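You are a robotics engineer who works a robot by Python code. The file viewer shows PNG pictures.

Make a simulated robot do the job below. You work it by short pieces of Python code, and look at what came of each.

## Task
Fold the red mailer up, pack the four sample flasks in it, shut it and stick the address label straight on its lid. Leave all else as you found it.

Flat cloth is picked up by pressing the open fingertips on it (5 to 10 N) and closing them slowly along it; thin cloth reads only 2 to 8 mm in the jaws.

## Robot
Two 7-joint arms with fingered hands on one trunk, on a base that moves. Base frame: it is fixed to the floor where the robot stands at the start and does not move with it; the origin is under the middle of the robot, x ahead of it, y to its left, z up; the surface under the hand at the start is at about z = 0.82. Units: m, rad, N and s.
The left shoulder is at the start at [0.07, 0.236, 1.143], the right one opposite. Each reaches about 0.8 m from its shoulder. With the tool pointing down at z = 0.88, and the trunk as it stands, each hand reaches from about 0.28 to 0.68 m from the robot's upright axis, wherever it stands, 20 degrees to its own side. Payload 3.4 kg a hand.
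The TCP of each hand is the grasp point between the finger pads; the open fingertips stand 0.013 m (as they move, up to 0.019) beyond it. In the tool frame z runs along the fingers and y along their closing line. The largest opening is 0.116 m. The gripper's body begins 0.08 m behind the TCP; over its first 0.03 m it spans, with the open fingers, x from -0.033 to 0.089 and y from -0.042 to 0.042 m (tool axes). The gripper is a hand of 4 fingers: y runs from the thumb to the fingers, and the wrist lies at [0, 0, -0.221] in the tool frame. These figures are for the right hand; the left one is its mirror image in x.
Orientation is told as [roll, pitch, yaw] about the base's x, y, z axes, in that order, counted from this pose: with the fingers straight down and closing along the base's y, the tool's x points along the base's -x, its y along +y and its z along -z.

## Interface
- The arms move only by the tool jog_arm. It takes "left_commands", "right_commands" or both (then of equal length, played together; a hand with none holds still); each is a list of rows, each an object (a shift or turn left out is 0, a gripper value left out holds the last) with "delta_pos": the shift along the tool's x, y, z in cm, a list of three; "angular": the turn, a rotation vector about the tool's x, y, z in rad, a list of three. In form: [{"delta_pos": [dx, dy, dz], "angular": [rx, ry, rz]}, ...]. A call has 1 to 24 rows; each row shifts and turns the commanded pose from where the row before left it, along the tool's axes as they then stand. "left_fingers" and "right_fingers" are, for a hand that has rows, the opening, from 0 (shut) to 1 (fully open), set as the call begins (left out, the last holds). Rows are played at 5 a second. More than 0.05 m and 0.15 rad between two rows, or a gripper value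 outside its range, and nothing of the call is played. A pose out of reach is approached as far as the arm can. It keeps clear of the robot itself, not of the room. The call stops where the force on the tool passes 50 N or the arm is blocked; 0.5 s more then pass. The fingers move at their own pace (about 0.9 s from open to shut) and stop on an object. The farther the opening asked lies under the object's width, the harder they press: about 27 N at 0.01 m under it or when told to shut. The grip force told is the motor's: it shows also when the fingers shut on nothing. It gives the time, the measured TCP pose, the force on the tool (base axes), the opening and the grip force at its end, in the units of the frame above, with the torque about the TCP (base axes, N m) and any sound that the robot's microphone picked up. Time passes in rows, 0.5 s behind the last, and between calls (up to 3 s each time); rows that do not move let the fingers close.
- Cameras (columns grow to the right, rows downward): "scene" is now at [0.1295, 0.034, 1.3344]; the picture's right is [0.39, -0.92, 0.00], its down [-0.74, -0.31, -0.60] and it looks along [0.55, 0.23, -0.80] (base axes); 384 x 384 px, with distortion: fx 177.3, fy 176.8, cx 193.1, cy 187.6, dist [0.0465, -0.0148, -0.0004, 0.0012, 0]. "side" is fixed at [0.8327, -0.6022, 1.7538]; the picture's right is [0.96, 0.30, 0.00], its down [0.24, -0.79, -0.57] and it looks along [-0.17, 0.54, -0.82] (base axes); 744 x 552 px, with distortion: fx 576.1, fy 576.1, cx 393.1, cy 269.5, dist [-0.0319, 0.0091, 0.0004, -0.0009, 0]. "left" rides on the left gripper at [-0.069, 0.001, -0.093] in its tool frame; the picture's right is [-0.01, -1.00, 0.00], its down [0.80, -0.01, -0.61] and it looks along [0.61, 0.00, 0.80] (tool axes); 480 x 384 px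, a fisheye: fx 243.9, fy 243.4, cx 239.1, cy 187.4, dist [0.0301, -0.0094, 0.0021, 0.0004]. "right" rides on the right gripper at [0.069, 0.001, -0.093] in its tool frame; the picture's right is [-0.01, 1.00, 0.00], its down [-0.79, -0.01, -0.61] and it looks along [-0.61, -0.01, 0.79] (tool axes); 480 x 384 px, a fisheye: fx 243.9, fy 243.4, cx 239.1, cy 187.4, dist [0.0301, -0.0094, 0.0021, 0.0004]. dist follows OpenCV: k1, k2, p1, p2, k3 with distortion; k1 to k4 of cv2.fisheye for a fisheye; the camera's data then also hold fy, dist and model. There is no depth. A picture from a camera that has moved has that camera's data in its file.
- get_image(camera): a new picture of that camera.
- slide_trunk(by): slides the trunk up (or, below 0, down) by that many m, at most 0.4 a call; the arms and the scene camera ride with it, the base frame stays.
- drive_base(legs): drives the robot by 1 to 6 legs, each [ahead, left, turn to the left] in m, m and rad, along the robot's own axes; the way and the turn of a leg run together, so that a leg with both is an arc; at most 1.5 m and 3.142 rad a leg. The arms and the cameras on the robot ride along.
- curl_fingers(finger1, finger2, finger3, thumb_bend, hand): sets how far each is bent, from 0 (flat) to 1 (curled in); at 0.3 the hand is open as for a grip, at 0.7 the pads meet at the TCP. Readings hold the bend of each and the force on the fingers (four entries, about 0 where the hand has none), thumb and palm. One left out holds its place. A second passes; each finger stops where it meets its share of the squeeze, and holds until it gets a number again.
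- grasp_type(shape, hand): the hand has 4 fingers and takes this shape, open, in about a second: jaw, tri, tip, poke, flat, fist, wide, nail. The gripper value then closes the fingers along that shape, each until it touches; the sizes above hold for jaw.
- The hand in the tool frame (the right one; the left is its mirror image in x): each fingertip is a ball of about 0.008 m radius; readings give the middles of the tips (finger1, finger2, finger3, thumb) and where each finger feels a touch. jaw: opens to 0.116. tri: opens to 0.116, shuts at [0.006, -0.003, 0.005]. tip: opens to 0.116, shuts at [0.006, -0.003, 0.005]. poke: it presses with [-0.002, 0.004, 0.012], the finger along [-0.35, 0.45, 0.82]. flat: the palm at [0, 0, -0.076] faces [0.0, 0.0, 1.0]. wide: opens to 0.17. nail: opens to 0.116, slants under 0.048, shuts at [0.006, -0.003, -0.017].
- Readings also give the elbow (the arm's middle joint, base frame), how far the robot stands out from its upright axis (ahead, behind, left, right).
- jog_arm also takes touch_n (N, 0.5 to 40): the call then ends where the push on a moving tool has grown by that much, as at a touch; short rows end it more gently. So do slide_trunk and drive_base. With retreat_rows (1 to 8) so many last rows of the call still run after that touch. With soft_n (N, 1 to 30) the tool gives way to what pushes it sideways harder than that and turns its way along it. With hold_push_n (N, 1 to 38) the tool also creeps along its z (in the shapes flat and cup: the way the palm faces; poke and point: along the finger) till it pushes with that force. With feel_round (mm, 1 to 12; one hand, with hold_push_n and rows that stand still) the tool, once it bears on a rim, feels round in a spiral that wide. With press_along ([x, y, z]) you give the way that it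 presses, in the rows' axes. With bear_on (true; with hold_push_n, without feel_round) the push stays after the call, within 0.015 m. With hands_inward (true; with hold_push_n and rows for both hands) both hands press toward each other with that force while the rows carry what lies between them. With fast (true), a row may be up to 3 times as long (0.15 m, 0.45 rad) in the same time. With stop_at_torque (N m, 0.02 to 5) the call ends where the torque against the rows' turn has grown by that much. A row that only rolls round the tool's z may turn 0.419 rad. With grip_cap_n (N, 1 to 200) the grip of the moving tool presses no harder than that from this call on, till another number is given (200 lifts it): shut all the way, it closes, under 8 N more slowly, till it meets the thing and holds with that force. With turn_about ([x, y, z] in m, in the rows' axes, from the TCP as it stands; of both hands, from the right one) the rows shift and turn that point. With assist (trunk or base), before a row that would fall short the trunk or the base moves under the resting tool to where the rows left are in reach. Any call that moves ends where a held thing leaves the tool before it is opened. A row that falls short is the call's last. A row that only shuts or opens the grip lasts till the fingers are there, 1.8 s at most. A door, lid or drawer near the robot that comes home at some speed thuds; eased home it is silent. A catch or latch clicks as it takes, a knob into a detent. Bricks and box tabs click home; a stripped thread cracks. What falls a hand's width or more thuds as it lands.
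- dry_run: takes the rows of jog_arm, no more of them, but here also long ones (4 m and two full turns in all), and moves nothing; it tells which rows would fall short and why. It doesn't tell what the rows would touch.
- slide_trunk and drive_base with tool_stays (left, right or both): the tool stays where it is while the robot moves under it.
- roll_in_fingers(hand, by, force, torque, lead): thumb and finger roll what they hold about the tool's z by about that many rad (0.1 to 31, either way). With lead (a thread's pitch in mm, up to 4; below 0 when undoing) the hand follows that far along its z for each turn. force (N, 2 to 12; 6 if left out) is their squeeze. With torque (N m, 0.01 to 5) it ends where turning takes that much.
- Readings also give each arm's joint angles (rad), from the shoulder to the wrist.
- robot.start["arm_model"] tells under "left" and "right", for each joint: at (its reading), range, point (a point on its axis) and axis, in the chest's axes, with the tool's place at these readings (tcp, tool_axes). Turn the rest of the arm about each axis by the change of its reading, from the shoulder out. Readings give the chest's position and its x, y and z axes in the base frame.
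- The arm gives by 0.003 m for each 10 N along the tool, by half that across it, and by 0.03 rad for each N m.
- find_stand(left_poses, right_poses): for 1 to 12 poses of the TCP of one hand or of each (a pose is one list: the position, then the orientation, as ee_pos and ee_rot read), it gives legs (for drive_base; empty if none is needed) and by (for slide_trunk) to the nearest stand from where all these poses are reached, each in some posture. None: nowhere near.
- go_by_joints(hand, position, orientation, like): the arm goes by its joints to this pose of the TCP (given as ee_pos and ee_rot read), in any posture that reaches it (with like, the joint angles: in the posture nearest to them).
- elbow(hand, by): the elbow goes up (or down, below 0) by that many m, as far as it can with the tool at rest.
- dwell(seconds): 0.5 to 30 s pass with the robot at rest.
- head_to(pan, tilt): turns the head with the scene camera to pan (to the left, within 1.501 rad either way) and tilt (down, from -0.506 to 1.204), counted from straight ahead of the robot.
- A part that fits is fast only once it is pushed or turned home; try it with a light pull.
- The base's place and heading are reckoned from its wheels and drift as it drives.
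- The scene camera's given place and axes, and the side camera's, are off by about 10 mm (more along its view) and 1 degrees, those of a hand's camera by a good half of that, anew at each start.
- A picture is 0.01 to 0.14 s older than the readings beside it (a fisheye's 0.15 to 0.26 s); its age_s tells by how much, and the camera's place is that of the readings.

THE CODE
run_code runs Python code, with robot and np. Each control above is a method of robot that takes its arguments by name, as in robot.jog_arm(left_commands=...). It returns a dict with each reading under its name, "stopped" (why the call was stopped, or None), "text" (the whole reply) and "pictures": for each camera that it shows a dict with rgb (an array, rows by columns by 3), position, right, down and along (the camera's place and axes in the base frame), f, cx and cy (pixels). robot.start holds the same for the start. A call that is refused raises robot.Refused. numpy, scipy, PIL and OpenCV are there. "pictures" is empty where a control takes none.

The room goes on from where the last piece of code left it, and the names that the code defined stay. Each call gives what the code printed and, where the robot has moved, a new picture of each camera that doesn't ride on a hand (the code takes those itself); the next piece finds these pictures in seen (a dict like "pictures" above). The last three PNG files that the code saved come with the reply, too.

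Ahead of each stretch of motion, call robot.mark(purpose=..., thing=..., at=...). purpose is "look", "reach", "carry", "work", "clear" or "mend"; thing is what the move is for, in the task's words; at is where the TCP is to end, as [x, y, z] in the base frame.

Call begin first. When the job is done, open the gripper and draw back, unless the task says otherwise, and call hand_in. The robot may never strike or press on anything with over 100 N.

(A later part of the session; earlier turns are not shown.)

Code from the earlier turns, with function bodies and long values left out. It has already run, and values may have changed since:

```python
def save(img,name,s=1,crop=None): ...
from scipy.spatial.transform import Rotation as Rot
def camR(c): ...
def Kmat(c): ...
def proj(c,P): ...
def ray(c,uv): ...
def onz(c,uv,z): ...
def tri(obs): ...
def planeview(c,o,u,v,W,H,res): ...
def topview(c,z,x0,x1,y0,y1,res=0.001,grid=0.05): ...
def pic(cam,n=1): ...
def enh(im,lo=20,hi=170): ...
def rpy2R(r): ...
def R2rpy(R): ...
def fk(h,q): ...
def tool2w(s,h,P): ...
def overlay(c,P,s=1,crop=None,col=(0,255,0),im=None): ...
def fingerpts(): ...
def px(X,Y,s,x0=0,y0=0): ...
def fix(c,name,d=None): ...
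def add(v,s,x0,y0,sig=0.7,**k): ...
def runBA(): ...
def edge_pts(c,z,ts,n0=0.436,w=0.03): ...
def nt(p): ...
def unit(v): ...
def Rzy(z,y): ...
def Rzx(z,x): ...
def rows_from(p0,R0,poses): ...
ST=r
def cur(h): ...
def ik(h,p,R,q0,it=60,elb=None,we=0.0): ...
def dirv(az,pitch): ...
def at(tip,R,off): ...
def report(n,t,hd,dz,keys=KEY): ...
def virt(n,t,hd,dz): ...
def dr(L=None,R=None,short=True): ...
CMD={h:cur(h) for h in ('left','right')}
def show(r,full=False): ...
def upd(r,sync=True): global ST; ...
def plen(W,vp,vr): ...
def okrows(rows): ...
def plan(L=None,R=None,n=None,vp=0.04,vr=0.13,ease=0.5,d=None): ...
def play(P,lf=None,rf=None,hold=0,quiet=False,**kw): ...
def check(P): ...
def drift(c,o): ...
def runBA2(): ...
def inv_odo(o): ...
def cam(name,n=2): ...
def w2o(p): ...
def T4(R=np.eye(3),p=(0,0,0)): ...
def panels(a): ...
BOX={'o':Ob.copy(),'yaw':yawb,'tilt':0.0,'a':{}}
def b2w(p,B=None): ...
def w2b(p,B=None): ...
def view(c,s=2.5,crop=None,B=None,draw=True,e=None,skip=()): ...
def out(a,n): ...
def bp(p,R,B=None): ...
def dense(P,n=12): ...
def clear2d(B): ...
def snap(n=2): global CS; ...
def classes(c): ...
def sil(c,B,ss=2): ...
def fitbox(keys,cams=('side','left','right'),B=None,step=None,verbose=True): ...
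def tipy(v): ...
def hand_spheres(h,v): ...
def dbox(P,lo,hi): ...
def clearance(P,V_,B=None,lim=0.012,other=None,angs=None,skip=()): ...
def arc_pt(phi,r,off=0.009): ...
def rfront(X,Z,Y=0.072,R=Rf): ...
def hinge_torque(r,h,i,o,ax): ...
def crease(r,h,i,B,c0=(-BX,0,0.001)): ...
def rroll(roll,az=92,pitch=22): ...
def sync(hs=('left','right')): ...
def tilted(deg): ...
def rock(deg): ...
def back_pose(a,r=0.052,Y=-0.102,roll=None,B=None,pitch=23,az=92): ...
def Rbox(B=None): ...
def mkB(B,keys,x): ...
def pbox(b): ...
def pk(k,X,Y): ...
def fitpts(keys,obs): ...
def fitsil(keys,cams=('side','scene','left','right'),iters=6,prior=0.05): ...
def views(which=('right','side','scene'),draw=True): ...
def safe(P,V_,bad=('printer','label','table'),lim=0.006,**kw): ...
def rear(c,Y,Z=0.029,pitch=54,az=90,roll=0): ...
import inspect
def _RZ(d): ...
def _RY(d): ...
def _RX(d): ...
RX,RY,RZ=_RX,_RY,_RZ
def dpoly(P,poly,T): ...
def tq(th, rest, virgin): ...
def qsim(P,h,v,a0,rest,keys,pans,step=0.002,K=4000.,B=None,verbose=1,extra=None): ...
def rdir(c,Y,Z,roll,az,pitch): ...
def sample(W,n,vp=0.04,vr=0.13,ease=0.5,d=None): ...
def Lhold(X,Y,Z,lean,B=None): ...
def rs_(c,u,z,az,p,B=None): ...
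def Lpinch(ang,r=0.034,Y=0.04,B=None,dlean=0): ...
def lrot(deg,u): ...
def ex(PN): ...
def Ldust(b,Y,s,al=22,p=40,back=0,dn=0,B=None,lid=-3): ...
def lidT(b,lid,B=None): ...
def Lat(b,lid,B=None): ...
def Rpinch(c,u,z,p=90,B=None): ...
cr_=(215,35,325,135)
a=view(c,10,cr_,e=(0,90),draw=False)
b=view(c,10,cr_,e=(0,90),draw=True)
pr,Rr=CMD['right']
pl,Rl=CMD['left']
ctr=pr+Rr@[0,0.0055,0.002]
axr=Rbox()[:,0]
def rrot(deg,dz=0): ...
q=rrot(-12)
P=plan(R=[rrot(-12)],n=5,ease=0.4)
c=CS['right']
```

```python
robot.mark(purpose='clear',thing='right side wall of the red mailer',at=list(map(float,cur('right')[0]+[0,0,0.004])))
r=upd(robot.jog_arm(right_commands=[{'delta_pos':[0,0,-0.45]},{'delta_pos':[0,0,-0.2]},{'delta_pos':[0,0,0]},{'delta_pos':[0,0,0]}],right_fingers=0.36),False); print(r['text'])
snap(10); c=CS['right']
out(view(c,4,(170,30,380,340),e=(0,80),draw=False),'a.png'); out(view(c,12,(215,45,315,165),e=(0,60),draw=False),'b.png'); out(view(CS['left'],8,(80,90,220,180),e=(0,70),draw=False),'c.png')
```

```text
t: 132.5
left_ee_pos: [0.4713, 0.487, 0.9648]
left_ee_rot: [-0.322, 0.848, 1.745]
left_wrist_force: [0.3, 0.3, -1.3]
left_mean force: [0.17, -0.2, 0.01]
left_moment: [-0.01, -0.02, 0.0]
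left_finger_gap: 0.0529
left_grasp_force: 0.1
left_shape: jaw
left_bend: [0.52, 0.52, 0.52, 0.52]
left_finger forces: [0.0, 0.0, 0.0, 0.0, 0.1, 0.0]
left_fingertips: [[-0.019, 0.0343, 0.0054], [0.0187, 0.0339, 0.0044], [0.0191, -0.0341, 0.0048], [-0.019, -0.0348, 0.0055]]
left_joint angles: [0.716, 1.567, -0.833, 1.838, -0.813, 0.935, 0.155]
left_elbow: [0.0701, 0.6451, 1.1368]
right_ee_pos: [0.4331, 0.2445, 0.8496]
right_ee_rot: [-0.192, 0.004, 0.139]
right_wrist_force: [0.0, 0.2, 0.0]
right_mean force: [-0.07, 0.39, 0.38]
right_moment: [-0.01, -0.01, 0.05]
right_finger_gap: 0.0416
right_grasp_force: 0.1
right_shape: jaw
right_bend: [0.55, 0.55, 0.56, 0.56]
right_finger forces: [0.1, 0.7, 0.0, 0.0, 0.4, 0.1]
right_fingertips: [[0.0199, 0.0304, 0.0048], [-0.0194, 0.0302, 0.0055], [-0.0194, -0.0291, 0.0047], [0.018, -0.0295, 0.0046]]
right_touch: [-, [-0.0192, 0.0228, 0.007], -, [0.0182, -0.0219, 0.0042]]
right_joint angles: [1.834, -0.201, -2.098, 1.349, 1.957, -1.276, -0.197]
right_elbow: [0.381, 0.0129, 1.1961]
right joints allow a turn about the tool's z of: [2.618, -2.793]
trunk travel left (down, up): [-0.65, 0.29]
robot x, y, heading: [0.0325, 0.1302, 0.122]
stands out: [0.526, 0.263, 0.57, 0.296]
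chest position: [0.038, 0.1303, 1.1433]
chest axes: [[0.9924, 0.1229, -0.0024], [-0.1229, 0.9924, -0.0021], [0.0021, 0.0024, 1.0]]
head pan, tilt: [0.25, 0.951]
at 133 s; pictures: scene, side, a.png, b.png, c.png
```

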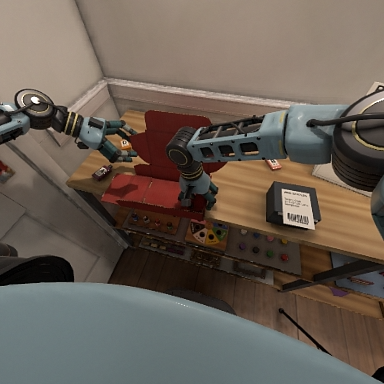

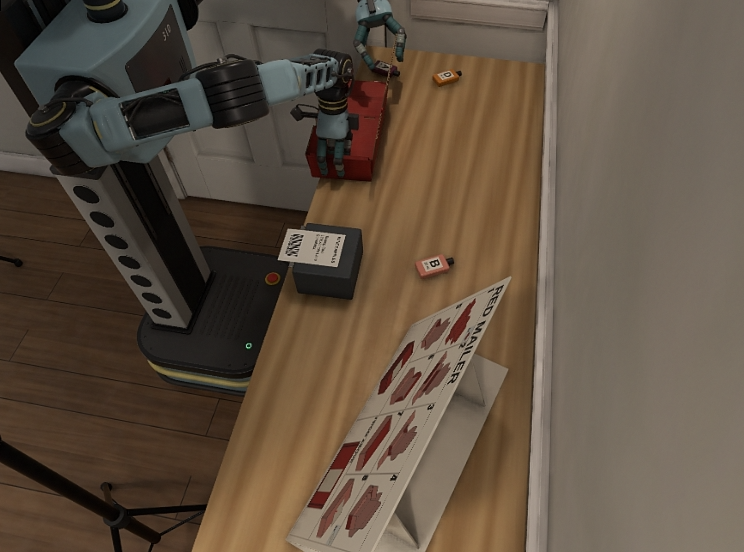

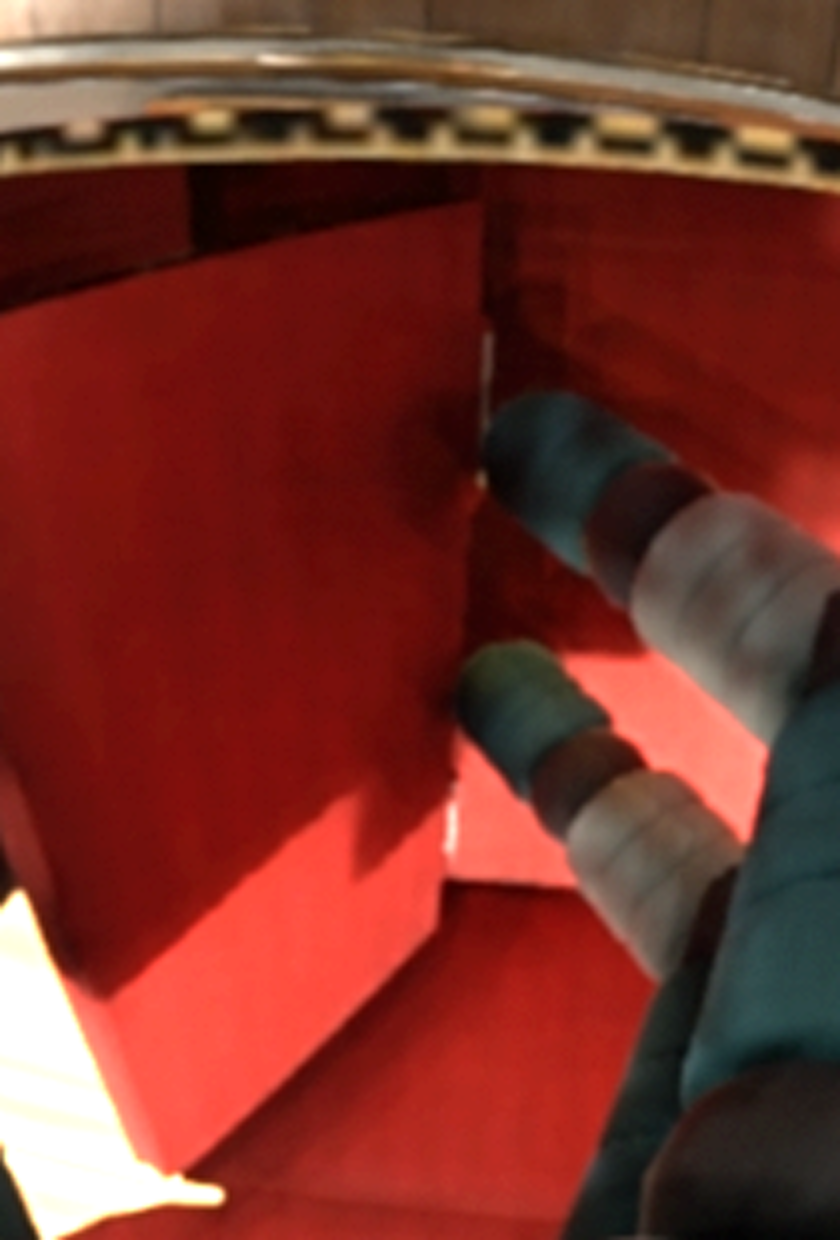

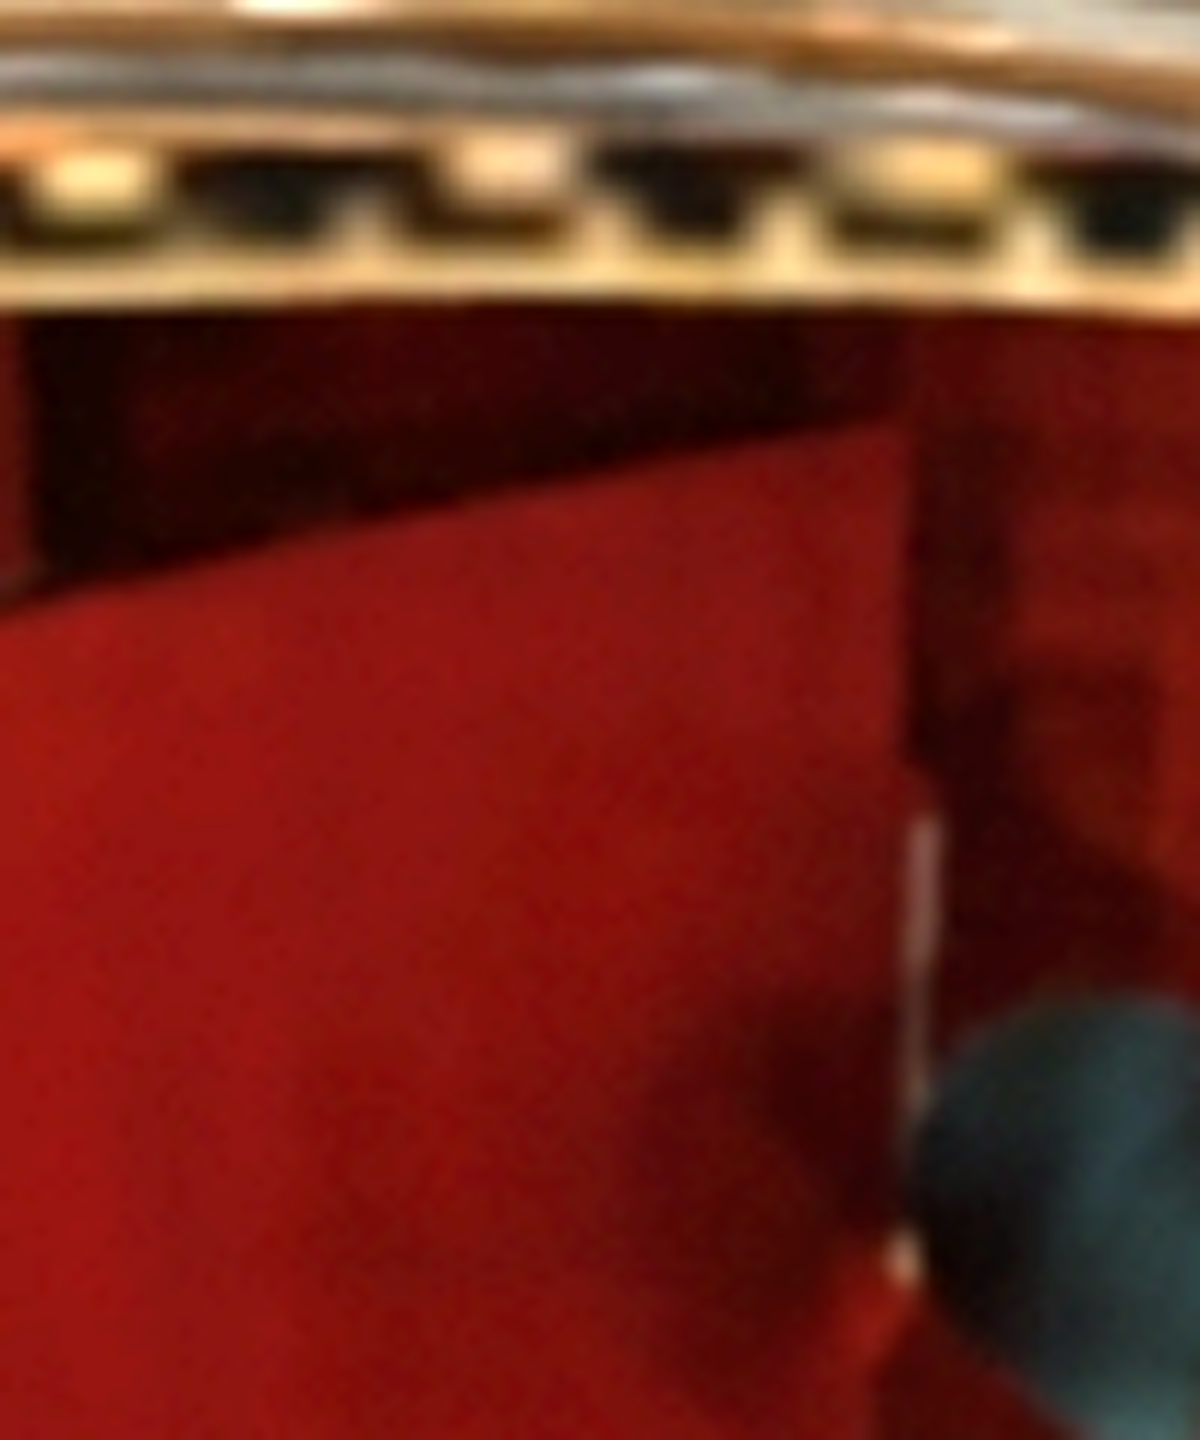

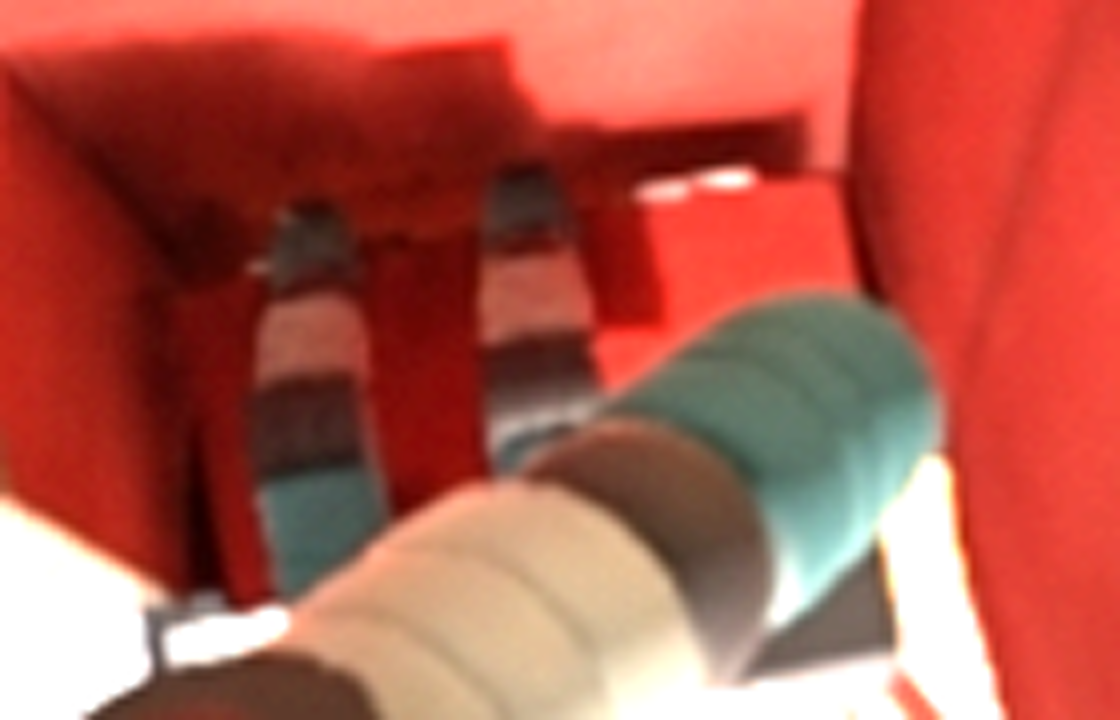

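```python
_src=inspect.getsource(panels).replace("S=child(O,(HW,0),0,","S=child(O,(HW,0),0,").replace("(.0075,-.0635),(.0075,.0635)","(SW,-.0625),(SW,.0625)").replace("[(0,-.0635),(SW","[(0,-.0625),(SW").replace("(SW,.0625),(0,.0635)","(SW,.0625),(0,.0625)").replace("child(S,(.0075,0)","child(S,(SW,0)")
SW=0.0058; exec(_src); BY=0.1066
BOX['a'].update(oR=68,sR=60,iR=140,b=83,lid=0,f=83,efR=70,ebR=70)
fitsil(['x','y','yaw','b','lid','f','oR'])
print('right tips in box',[w2b(tool2w(ST,'right',np.array(t))).round(4) for t in ST['right_fingertips']])
views(('left','side','right'))
def Rtilt(Xo,u,zo,tilt,B=None,roll=0):
    # pose from the middle between the rear (o) tips
    R=RY(-tilt)@RX(roll)@rroll(0,90,89.99); return bp(*at([Xo,-u,zo],R,[-0.019,0,0.004]),B)
sync()
for tilt in (40,48,55):
    W=[Rtilt(0.016,0.106,0.042,tilt*0.35,roll=-4),Rtilt(0.030,0.107,0.081,tilt)]
    P=plan(R=W,vp=0.02,vr=0.1); print(tilt); check(P); safe(P,{'left':0.45,'right':0.2},show=0.012,skip=('oR','sR','iR','efR','ebR','dL'),angs=[dict(b=90)]*len(P['right']))
```

```text
box n,t [0.4667 0.2815] dz 0.0005 yaw rel 3.5 tilt 0.0 roll 0.0 {'f': 84.0, 'efL': 0.0, 'efR': 70.0, 'b': 83.9, 'lid': -3.3, 'ebR': 70.0, 'tuck': 0.0, 'oR': 93.7, 'sR': 60.0, 'iR': 140.0, 'dL': 0.0}
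{'side': 77, 'scene': 179, 'left': 188, 'right': 37} rms 1.51
right tips in box [array([-0.0315, -0.0606,  0.0174]), array([ 0.0078, -0.0626,  0.0166]), array([ 0.0054, -0.1206,  0.0287]), array([-0.032 , -0.1194,  0.029 ])]
40
8 rows: every row is in reach
{'r base:f+ctip': (0.0114, 0), 'hands': (0.1408, 0, 'f+omid', 'wrist')}
48
9 rows: every row is in reach
{'r base:f+ctip': (0.0108, 0), 'hands': (0.1397, 0, 'f+omid', 'wrist')}
55
10 rows: every row is in reach
{'r base:f+ctip': (0.0103, 0), 'hands': (0.1387, 0, 'f+omid', 'wrist')}
at 133 s; pictures: scene, side, a.png, b.png, c.png
```

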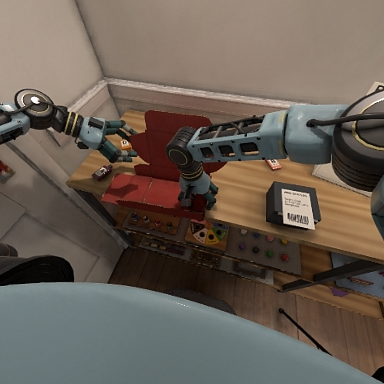

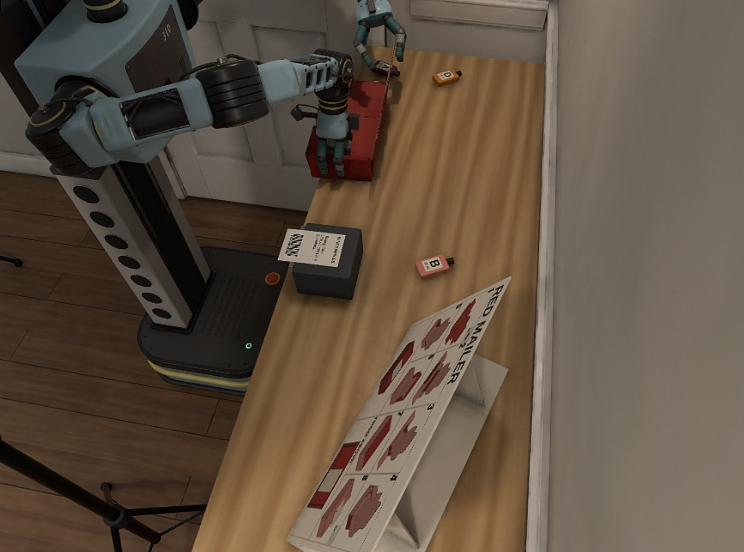

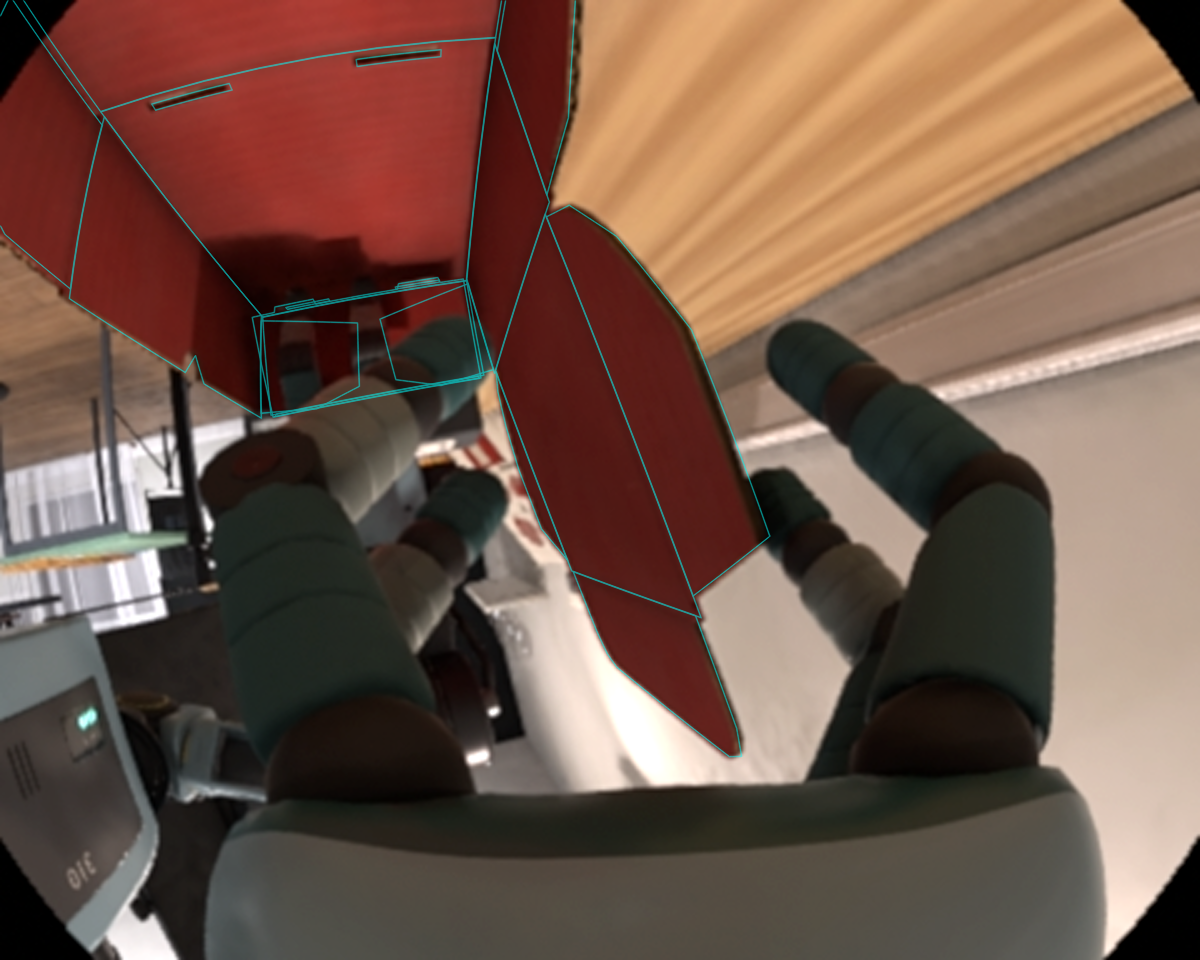

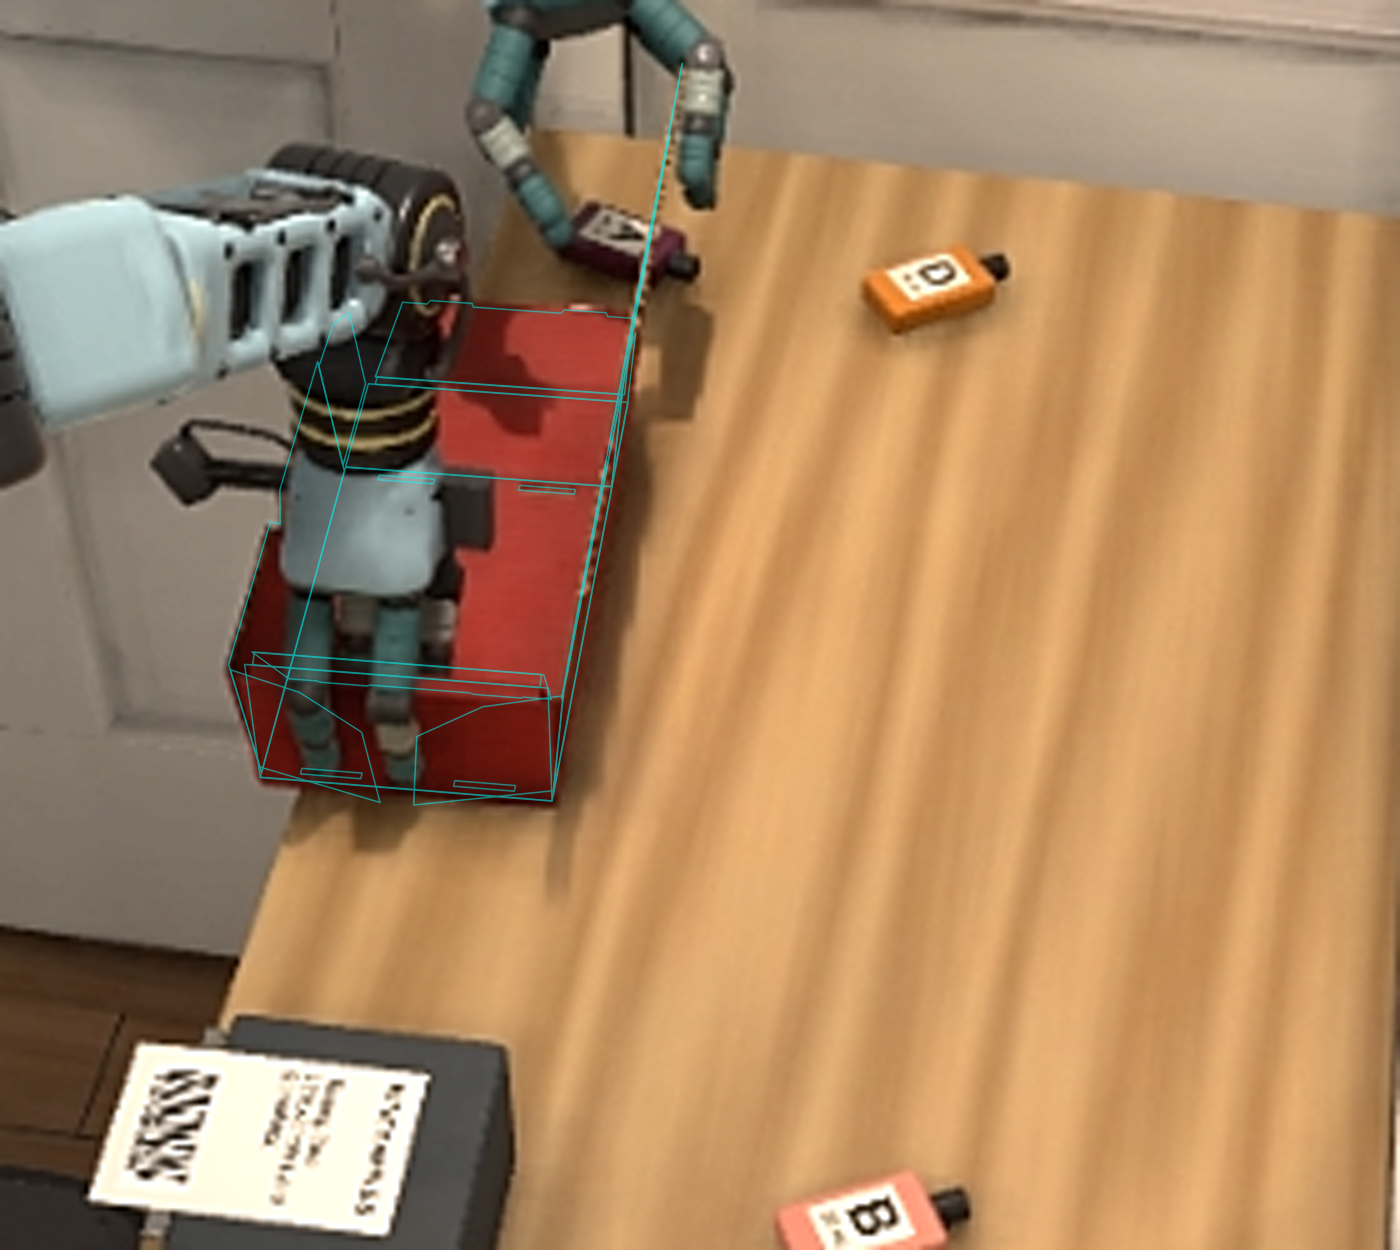

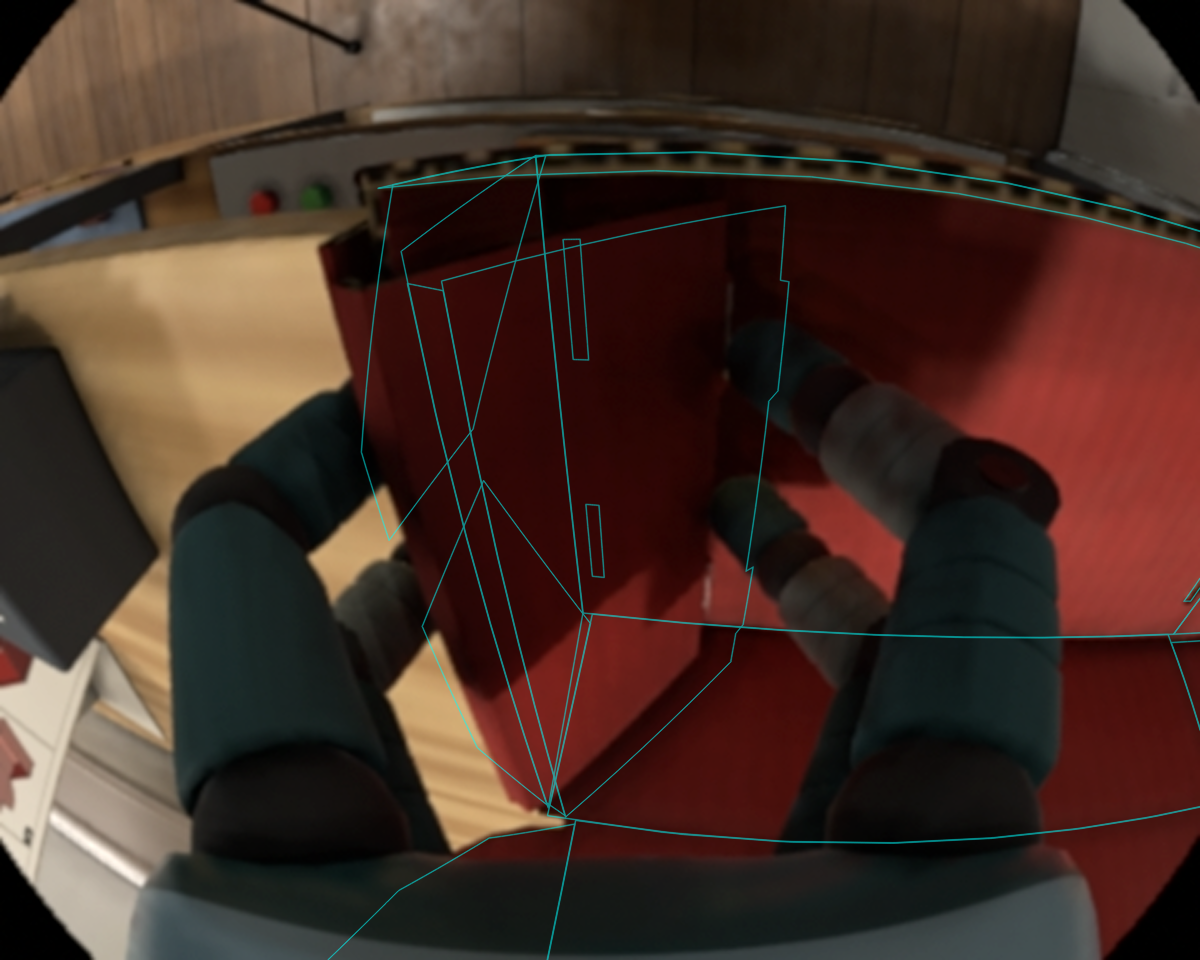

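```python
BOX['a'].update(oR=84,sR=70,iR=128,efR=84,ebR=84)
def Rt(X,u,z,tilt,roll=0,B=None):
    R=RY(-tilt)@RX(roll)@rroll(0,90,89.99); return bp(*at([X,-u,z],R,[0,0,0.004]),B)
sync()
pr,Rr=CMD['right']; print(w2b(pr).round(4))
WU=[Rt(-0.010,0.087,0.040,4,-6),Rt(0.002,0.088,0.075,22,-2),Rt(0.018,0.098,0.100,40,0)]
WD=[Rt(0.026,0.104,0.085,47),Rt(0.027,0.104,0.046,47)]
P=plan(R=WU,vp=0.022,vr=0.11,ease=0.4); check(P)
safe(plan(R=WU,n=30),{'left':0.45,'right':0.85},show=0.008)
P2=plan(R=WU+WD+[Rt(0.027,0.104,0.036,47)],vp=0.022,vr=0.11); check(P2)
safe({'right':[Rt(0.027,0.104,0.038,47)]},{'left':0.45,'right':0.05},show=0.012,angs=[dict(oR=90,sR=90,iR=180,efR=90,ebR=90)],skip=('efR','ebR'))
```

```text
[-0.0128 -0.0904  0.0278]
7 rows: every row is in reach
{'r table:f+ctip': (0.0069, 0), 'r table:f+otip': (0.0069, 0), 'r base:f+ctip': (0.0044, 0), 'r base:f+otip': (0.0044, 0), 'hands': (0.1309, 0, 'f+omid', 'wrist')}
11 rows: every row is in reach
{'r f:cam': (0.0064, 0), 'r oR:f+cmid': (0.0106, 0), 'r oR:f+ctip': (0.0045, 0), 'r oR:f-cmid': (0.0054, 0), 'r oR:f-ctip': (-0.0007, 0), 'r oR:f+omid': (0.0106, 0), 'r oR:f+otip': (0.0045, 0), 'r oR:f-omid': (0.0054, 0), 'r oR:f-otip': (-0.0007, 0), 'r oR:palm': (0.0086, 0), 'r sR:f+omid': (0.0076, 0), 'r sR:f+otip': (0.0072, 0), 'r sR:f-omid': (0.0081, 0), 'r sR:f-otip': (0.0075, 0), 'r sR:palm': (0.0084, 0), 'r iR:f+cmid': (0.0048, 0), 'r iR:f+ctip': (-0.0013, 0), 'r iR:f-cmid': (0.0112, 0), 'r iR:f-ctip': (0.0051, 0), 'r iR:f+omid': (0.0048, 0), 'r iR:f+otip': (-0.0013, 0), 'r iR:f-omid': (0.0112, 0), 'r iR:f-otip': (0.0051, 0), 'r iR:palm': (0.0084, 0), 'hands': (0.1721, 0, 'f+otip', 'f+omid')}
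at 133 s; pictures: scene, side
```

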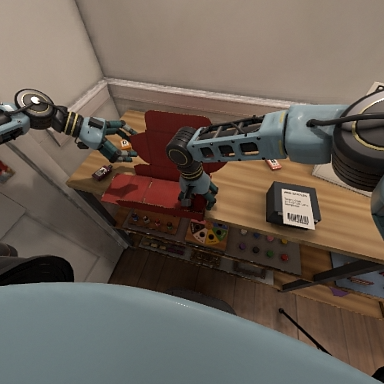

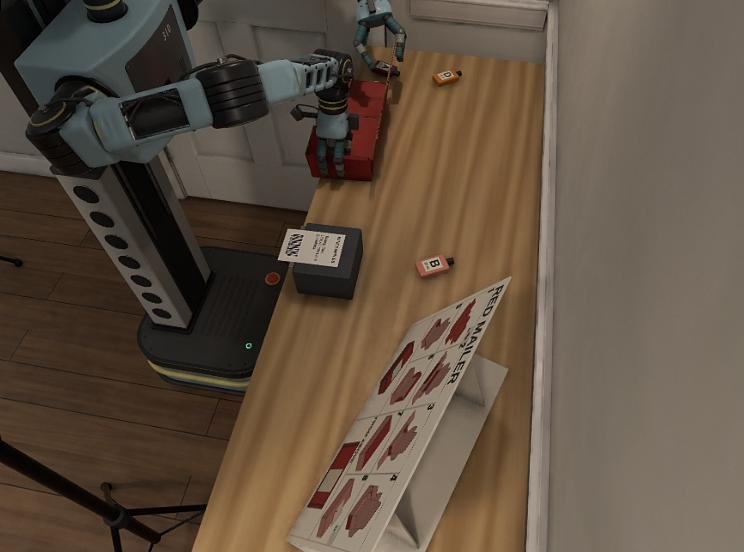

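```python
WU=[Rt(-0.010,0.087,0.040,4,-6),Rt(0.002,0.088,0.072,22,-2),Rt(0.022,0.101,0.096,48,0)]
P=plan(R=WU,vp=0.024,vr=0.12,ease=0.4)
if check(P):
    robot.mark(purpose='mend',thing='right side wall of the red mailer, new grip to press its top',at=list(map(float,WU[-1][0])))
    r=play(P,rf=0.82)
    snap(); fitsil(['x','y','yaw','b','lid','f']); views(('right','side','left'))
```

```text
8 rows: every row is in reach
t: 134.7
left_ee_pos: [0.4713, 0.487, 0.9647]
left_ee_rot: [-0.322, 0.848, 1.745]
left_wrist_force: [0.3, -0.1, -0.1]
left_finger_gap: 0.0529
left_grasp_force: 0.0
left_finger forces: [0.0, 0.1, 0.1, 0.0, 0.0, 0.0]
left_joint angles: [0.716, 1.566, -0.833, 1.836, -0.813, 0.935, 0.155]
left_elbow: [0.0701, 0.6451, 1.1368]
right_ee_pos: [0.4664, 0.2399, 0.9212]
right_ee_rot: [0.003, -0.841, 0.18]
right_wrist_force: [0.5, 0.7, 1.1]
right_finger_gap: 0.0946
right_grasp_force: 0.1
right_finger forces: [0.0, 0.0, 0.0, 0.0, 0.1, 0.0]
right_joint angles: [2.187, -0.162, -2.175, 2.019, 1.059, -1.154, 0.752]
right_elbow: [0.3503, -0.0029, 1.2853]
right joints allow a turn about the tool's z of: [3.665, -0.873]
right off plan mm [0.1 0.1 0.7] deg 0.2
box n,t [0.4605 0.2896] dz 0.0005 yaw rel 6.3 tilt 0.0 roll 0.0 {'f': 74.9, 'efL': 0.0, 'efR': 84.0, 'b': 77.8, 'lid': -2.0, 'ebR': 84.0, 'tuck': 0.0, 'oR': 84.0, 'sR': 70.0, 'iR': 128.0, 'dL': 0.0}
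{'side': 146, 'scene': 173, 'left': 188, 'right': 90} rms 1.33
at 135 s; pictures: scene, side, a.png, b.png, c.png
```

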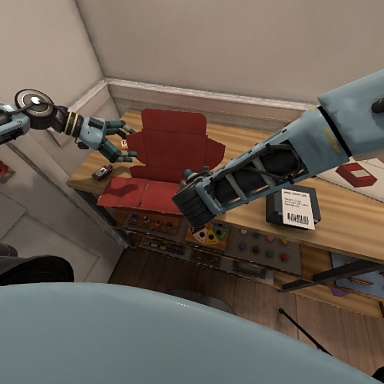

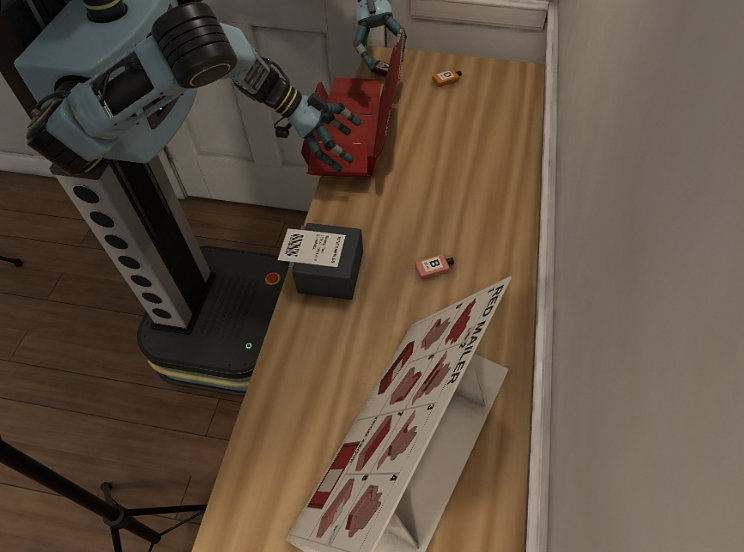

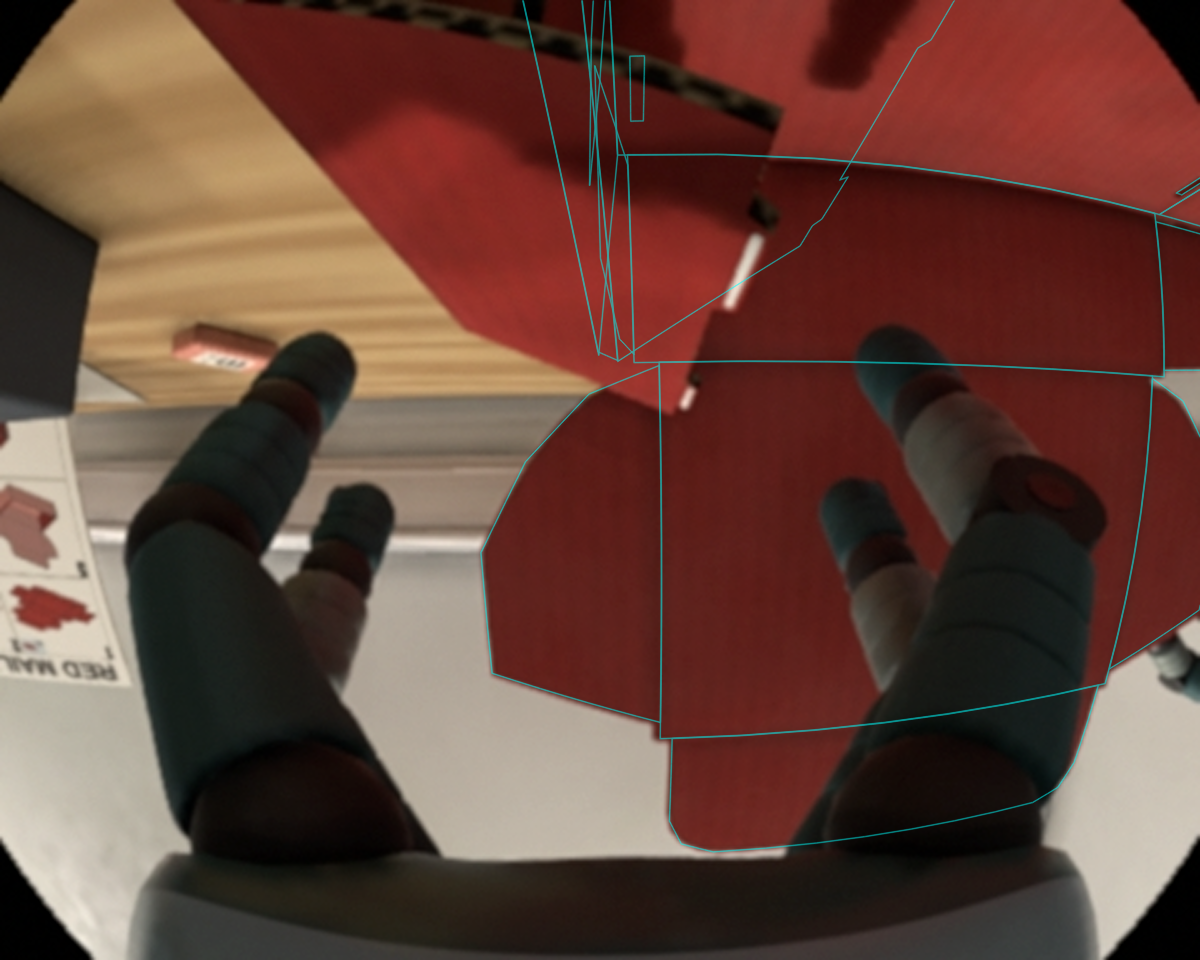

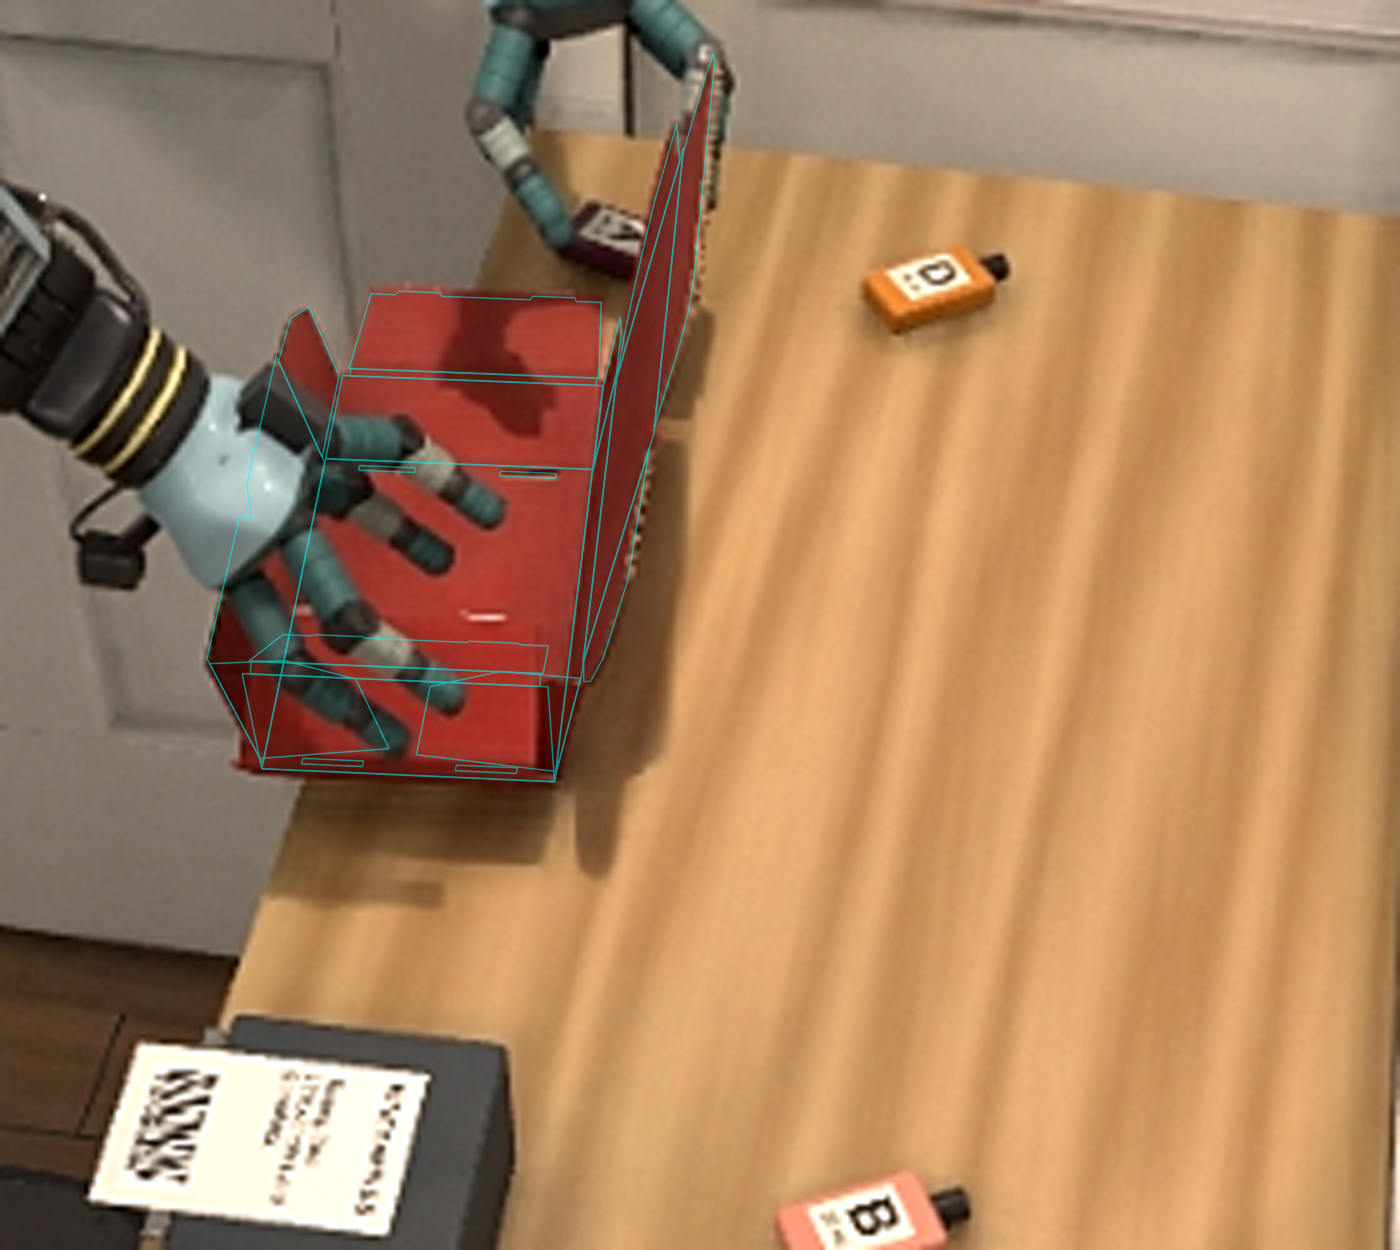

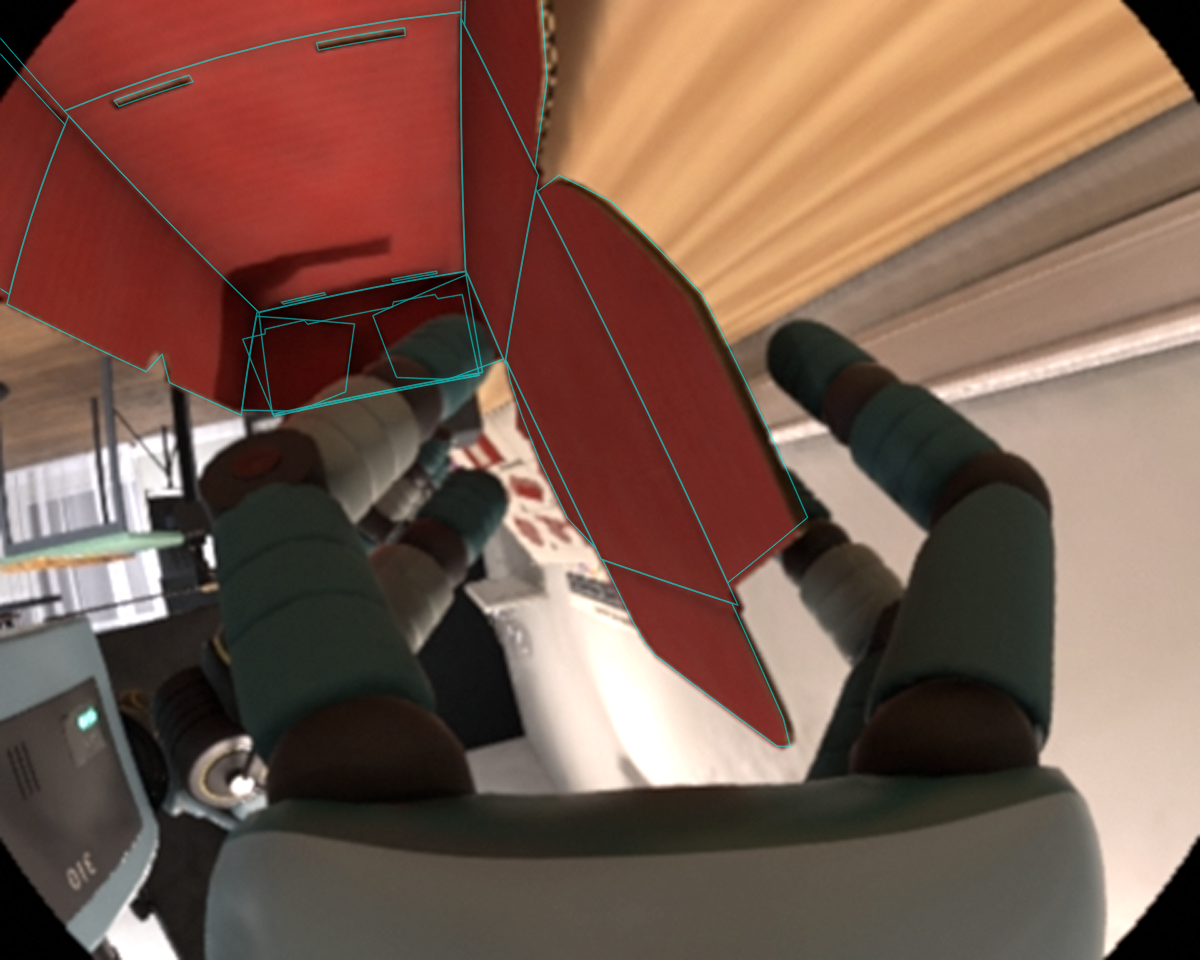

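```python
r=upd(robot.dwell(seconds=1.0),False); print(r['t'],r['left_finger forces'])
snap(3); BOX['a'].update(oR=48,sR=55,iR=108,efR=65,ebR=70)
fitsil(['x','y','yaw','b','lid','f']); fitsil(['oR','iR','sR'],cams=('right','side','scene')); views(('right','side','left'))
```

```text
135.7 [0.0, 0.0, 0.3, 0.0, 0.1, 0.1]
box n,t [0.4599 0.2892] dz 0.0005 yaw rel 6.4 tilt 0.0 roll 0.0 {'f': 75.6, 'efL': 0.0, 'efR': 65.0, 'b': 77.4, 'lid': -1.7, 'ebR': 70.0, 'tuck': 0.0, 'oR': 48.0, 'sR': 55.0, 'iR': 108.0, 'dL': 0.0}
{'side': 156, 'scene': 170, 'left': 181, 'right': 104} rms 1.34
box n,t [0.4599 0.2892] dz 0.0005 yaw rel 6.4 tilt 0.0 roll 0.0 {'f': 75.6, 'efL': 0.0, 'efR': 65.0, 'b': 77.4, 'lid': -1.7, 'ebR': 70.0, 'tuck': 0.0, 'oR': 44.1, 'sR': 39.0, 'iR': 106.4, 'dL': 0.0}
{'right': 106, 'side': 164, 'scene': 175} rms 1.46
at 136 s; pictures: scene, side, a.png, b.png, c.png
```

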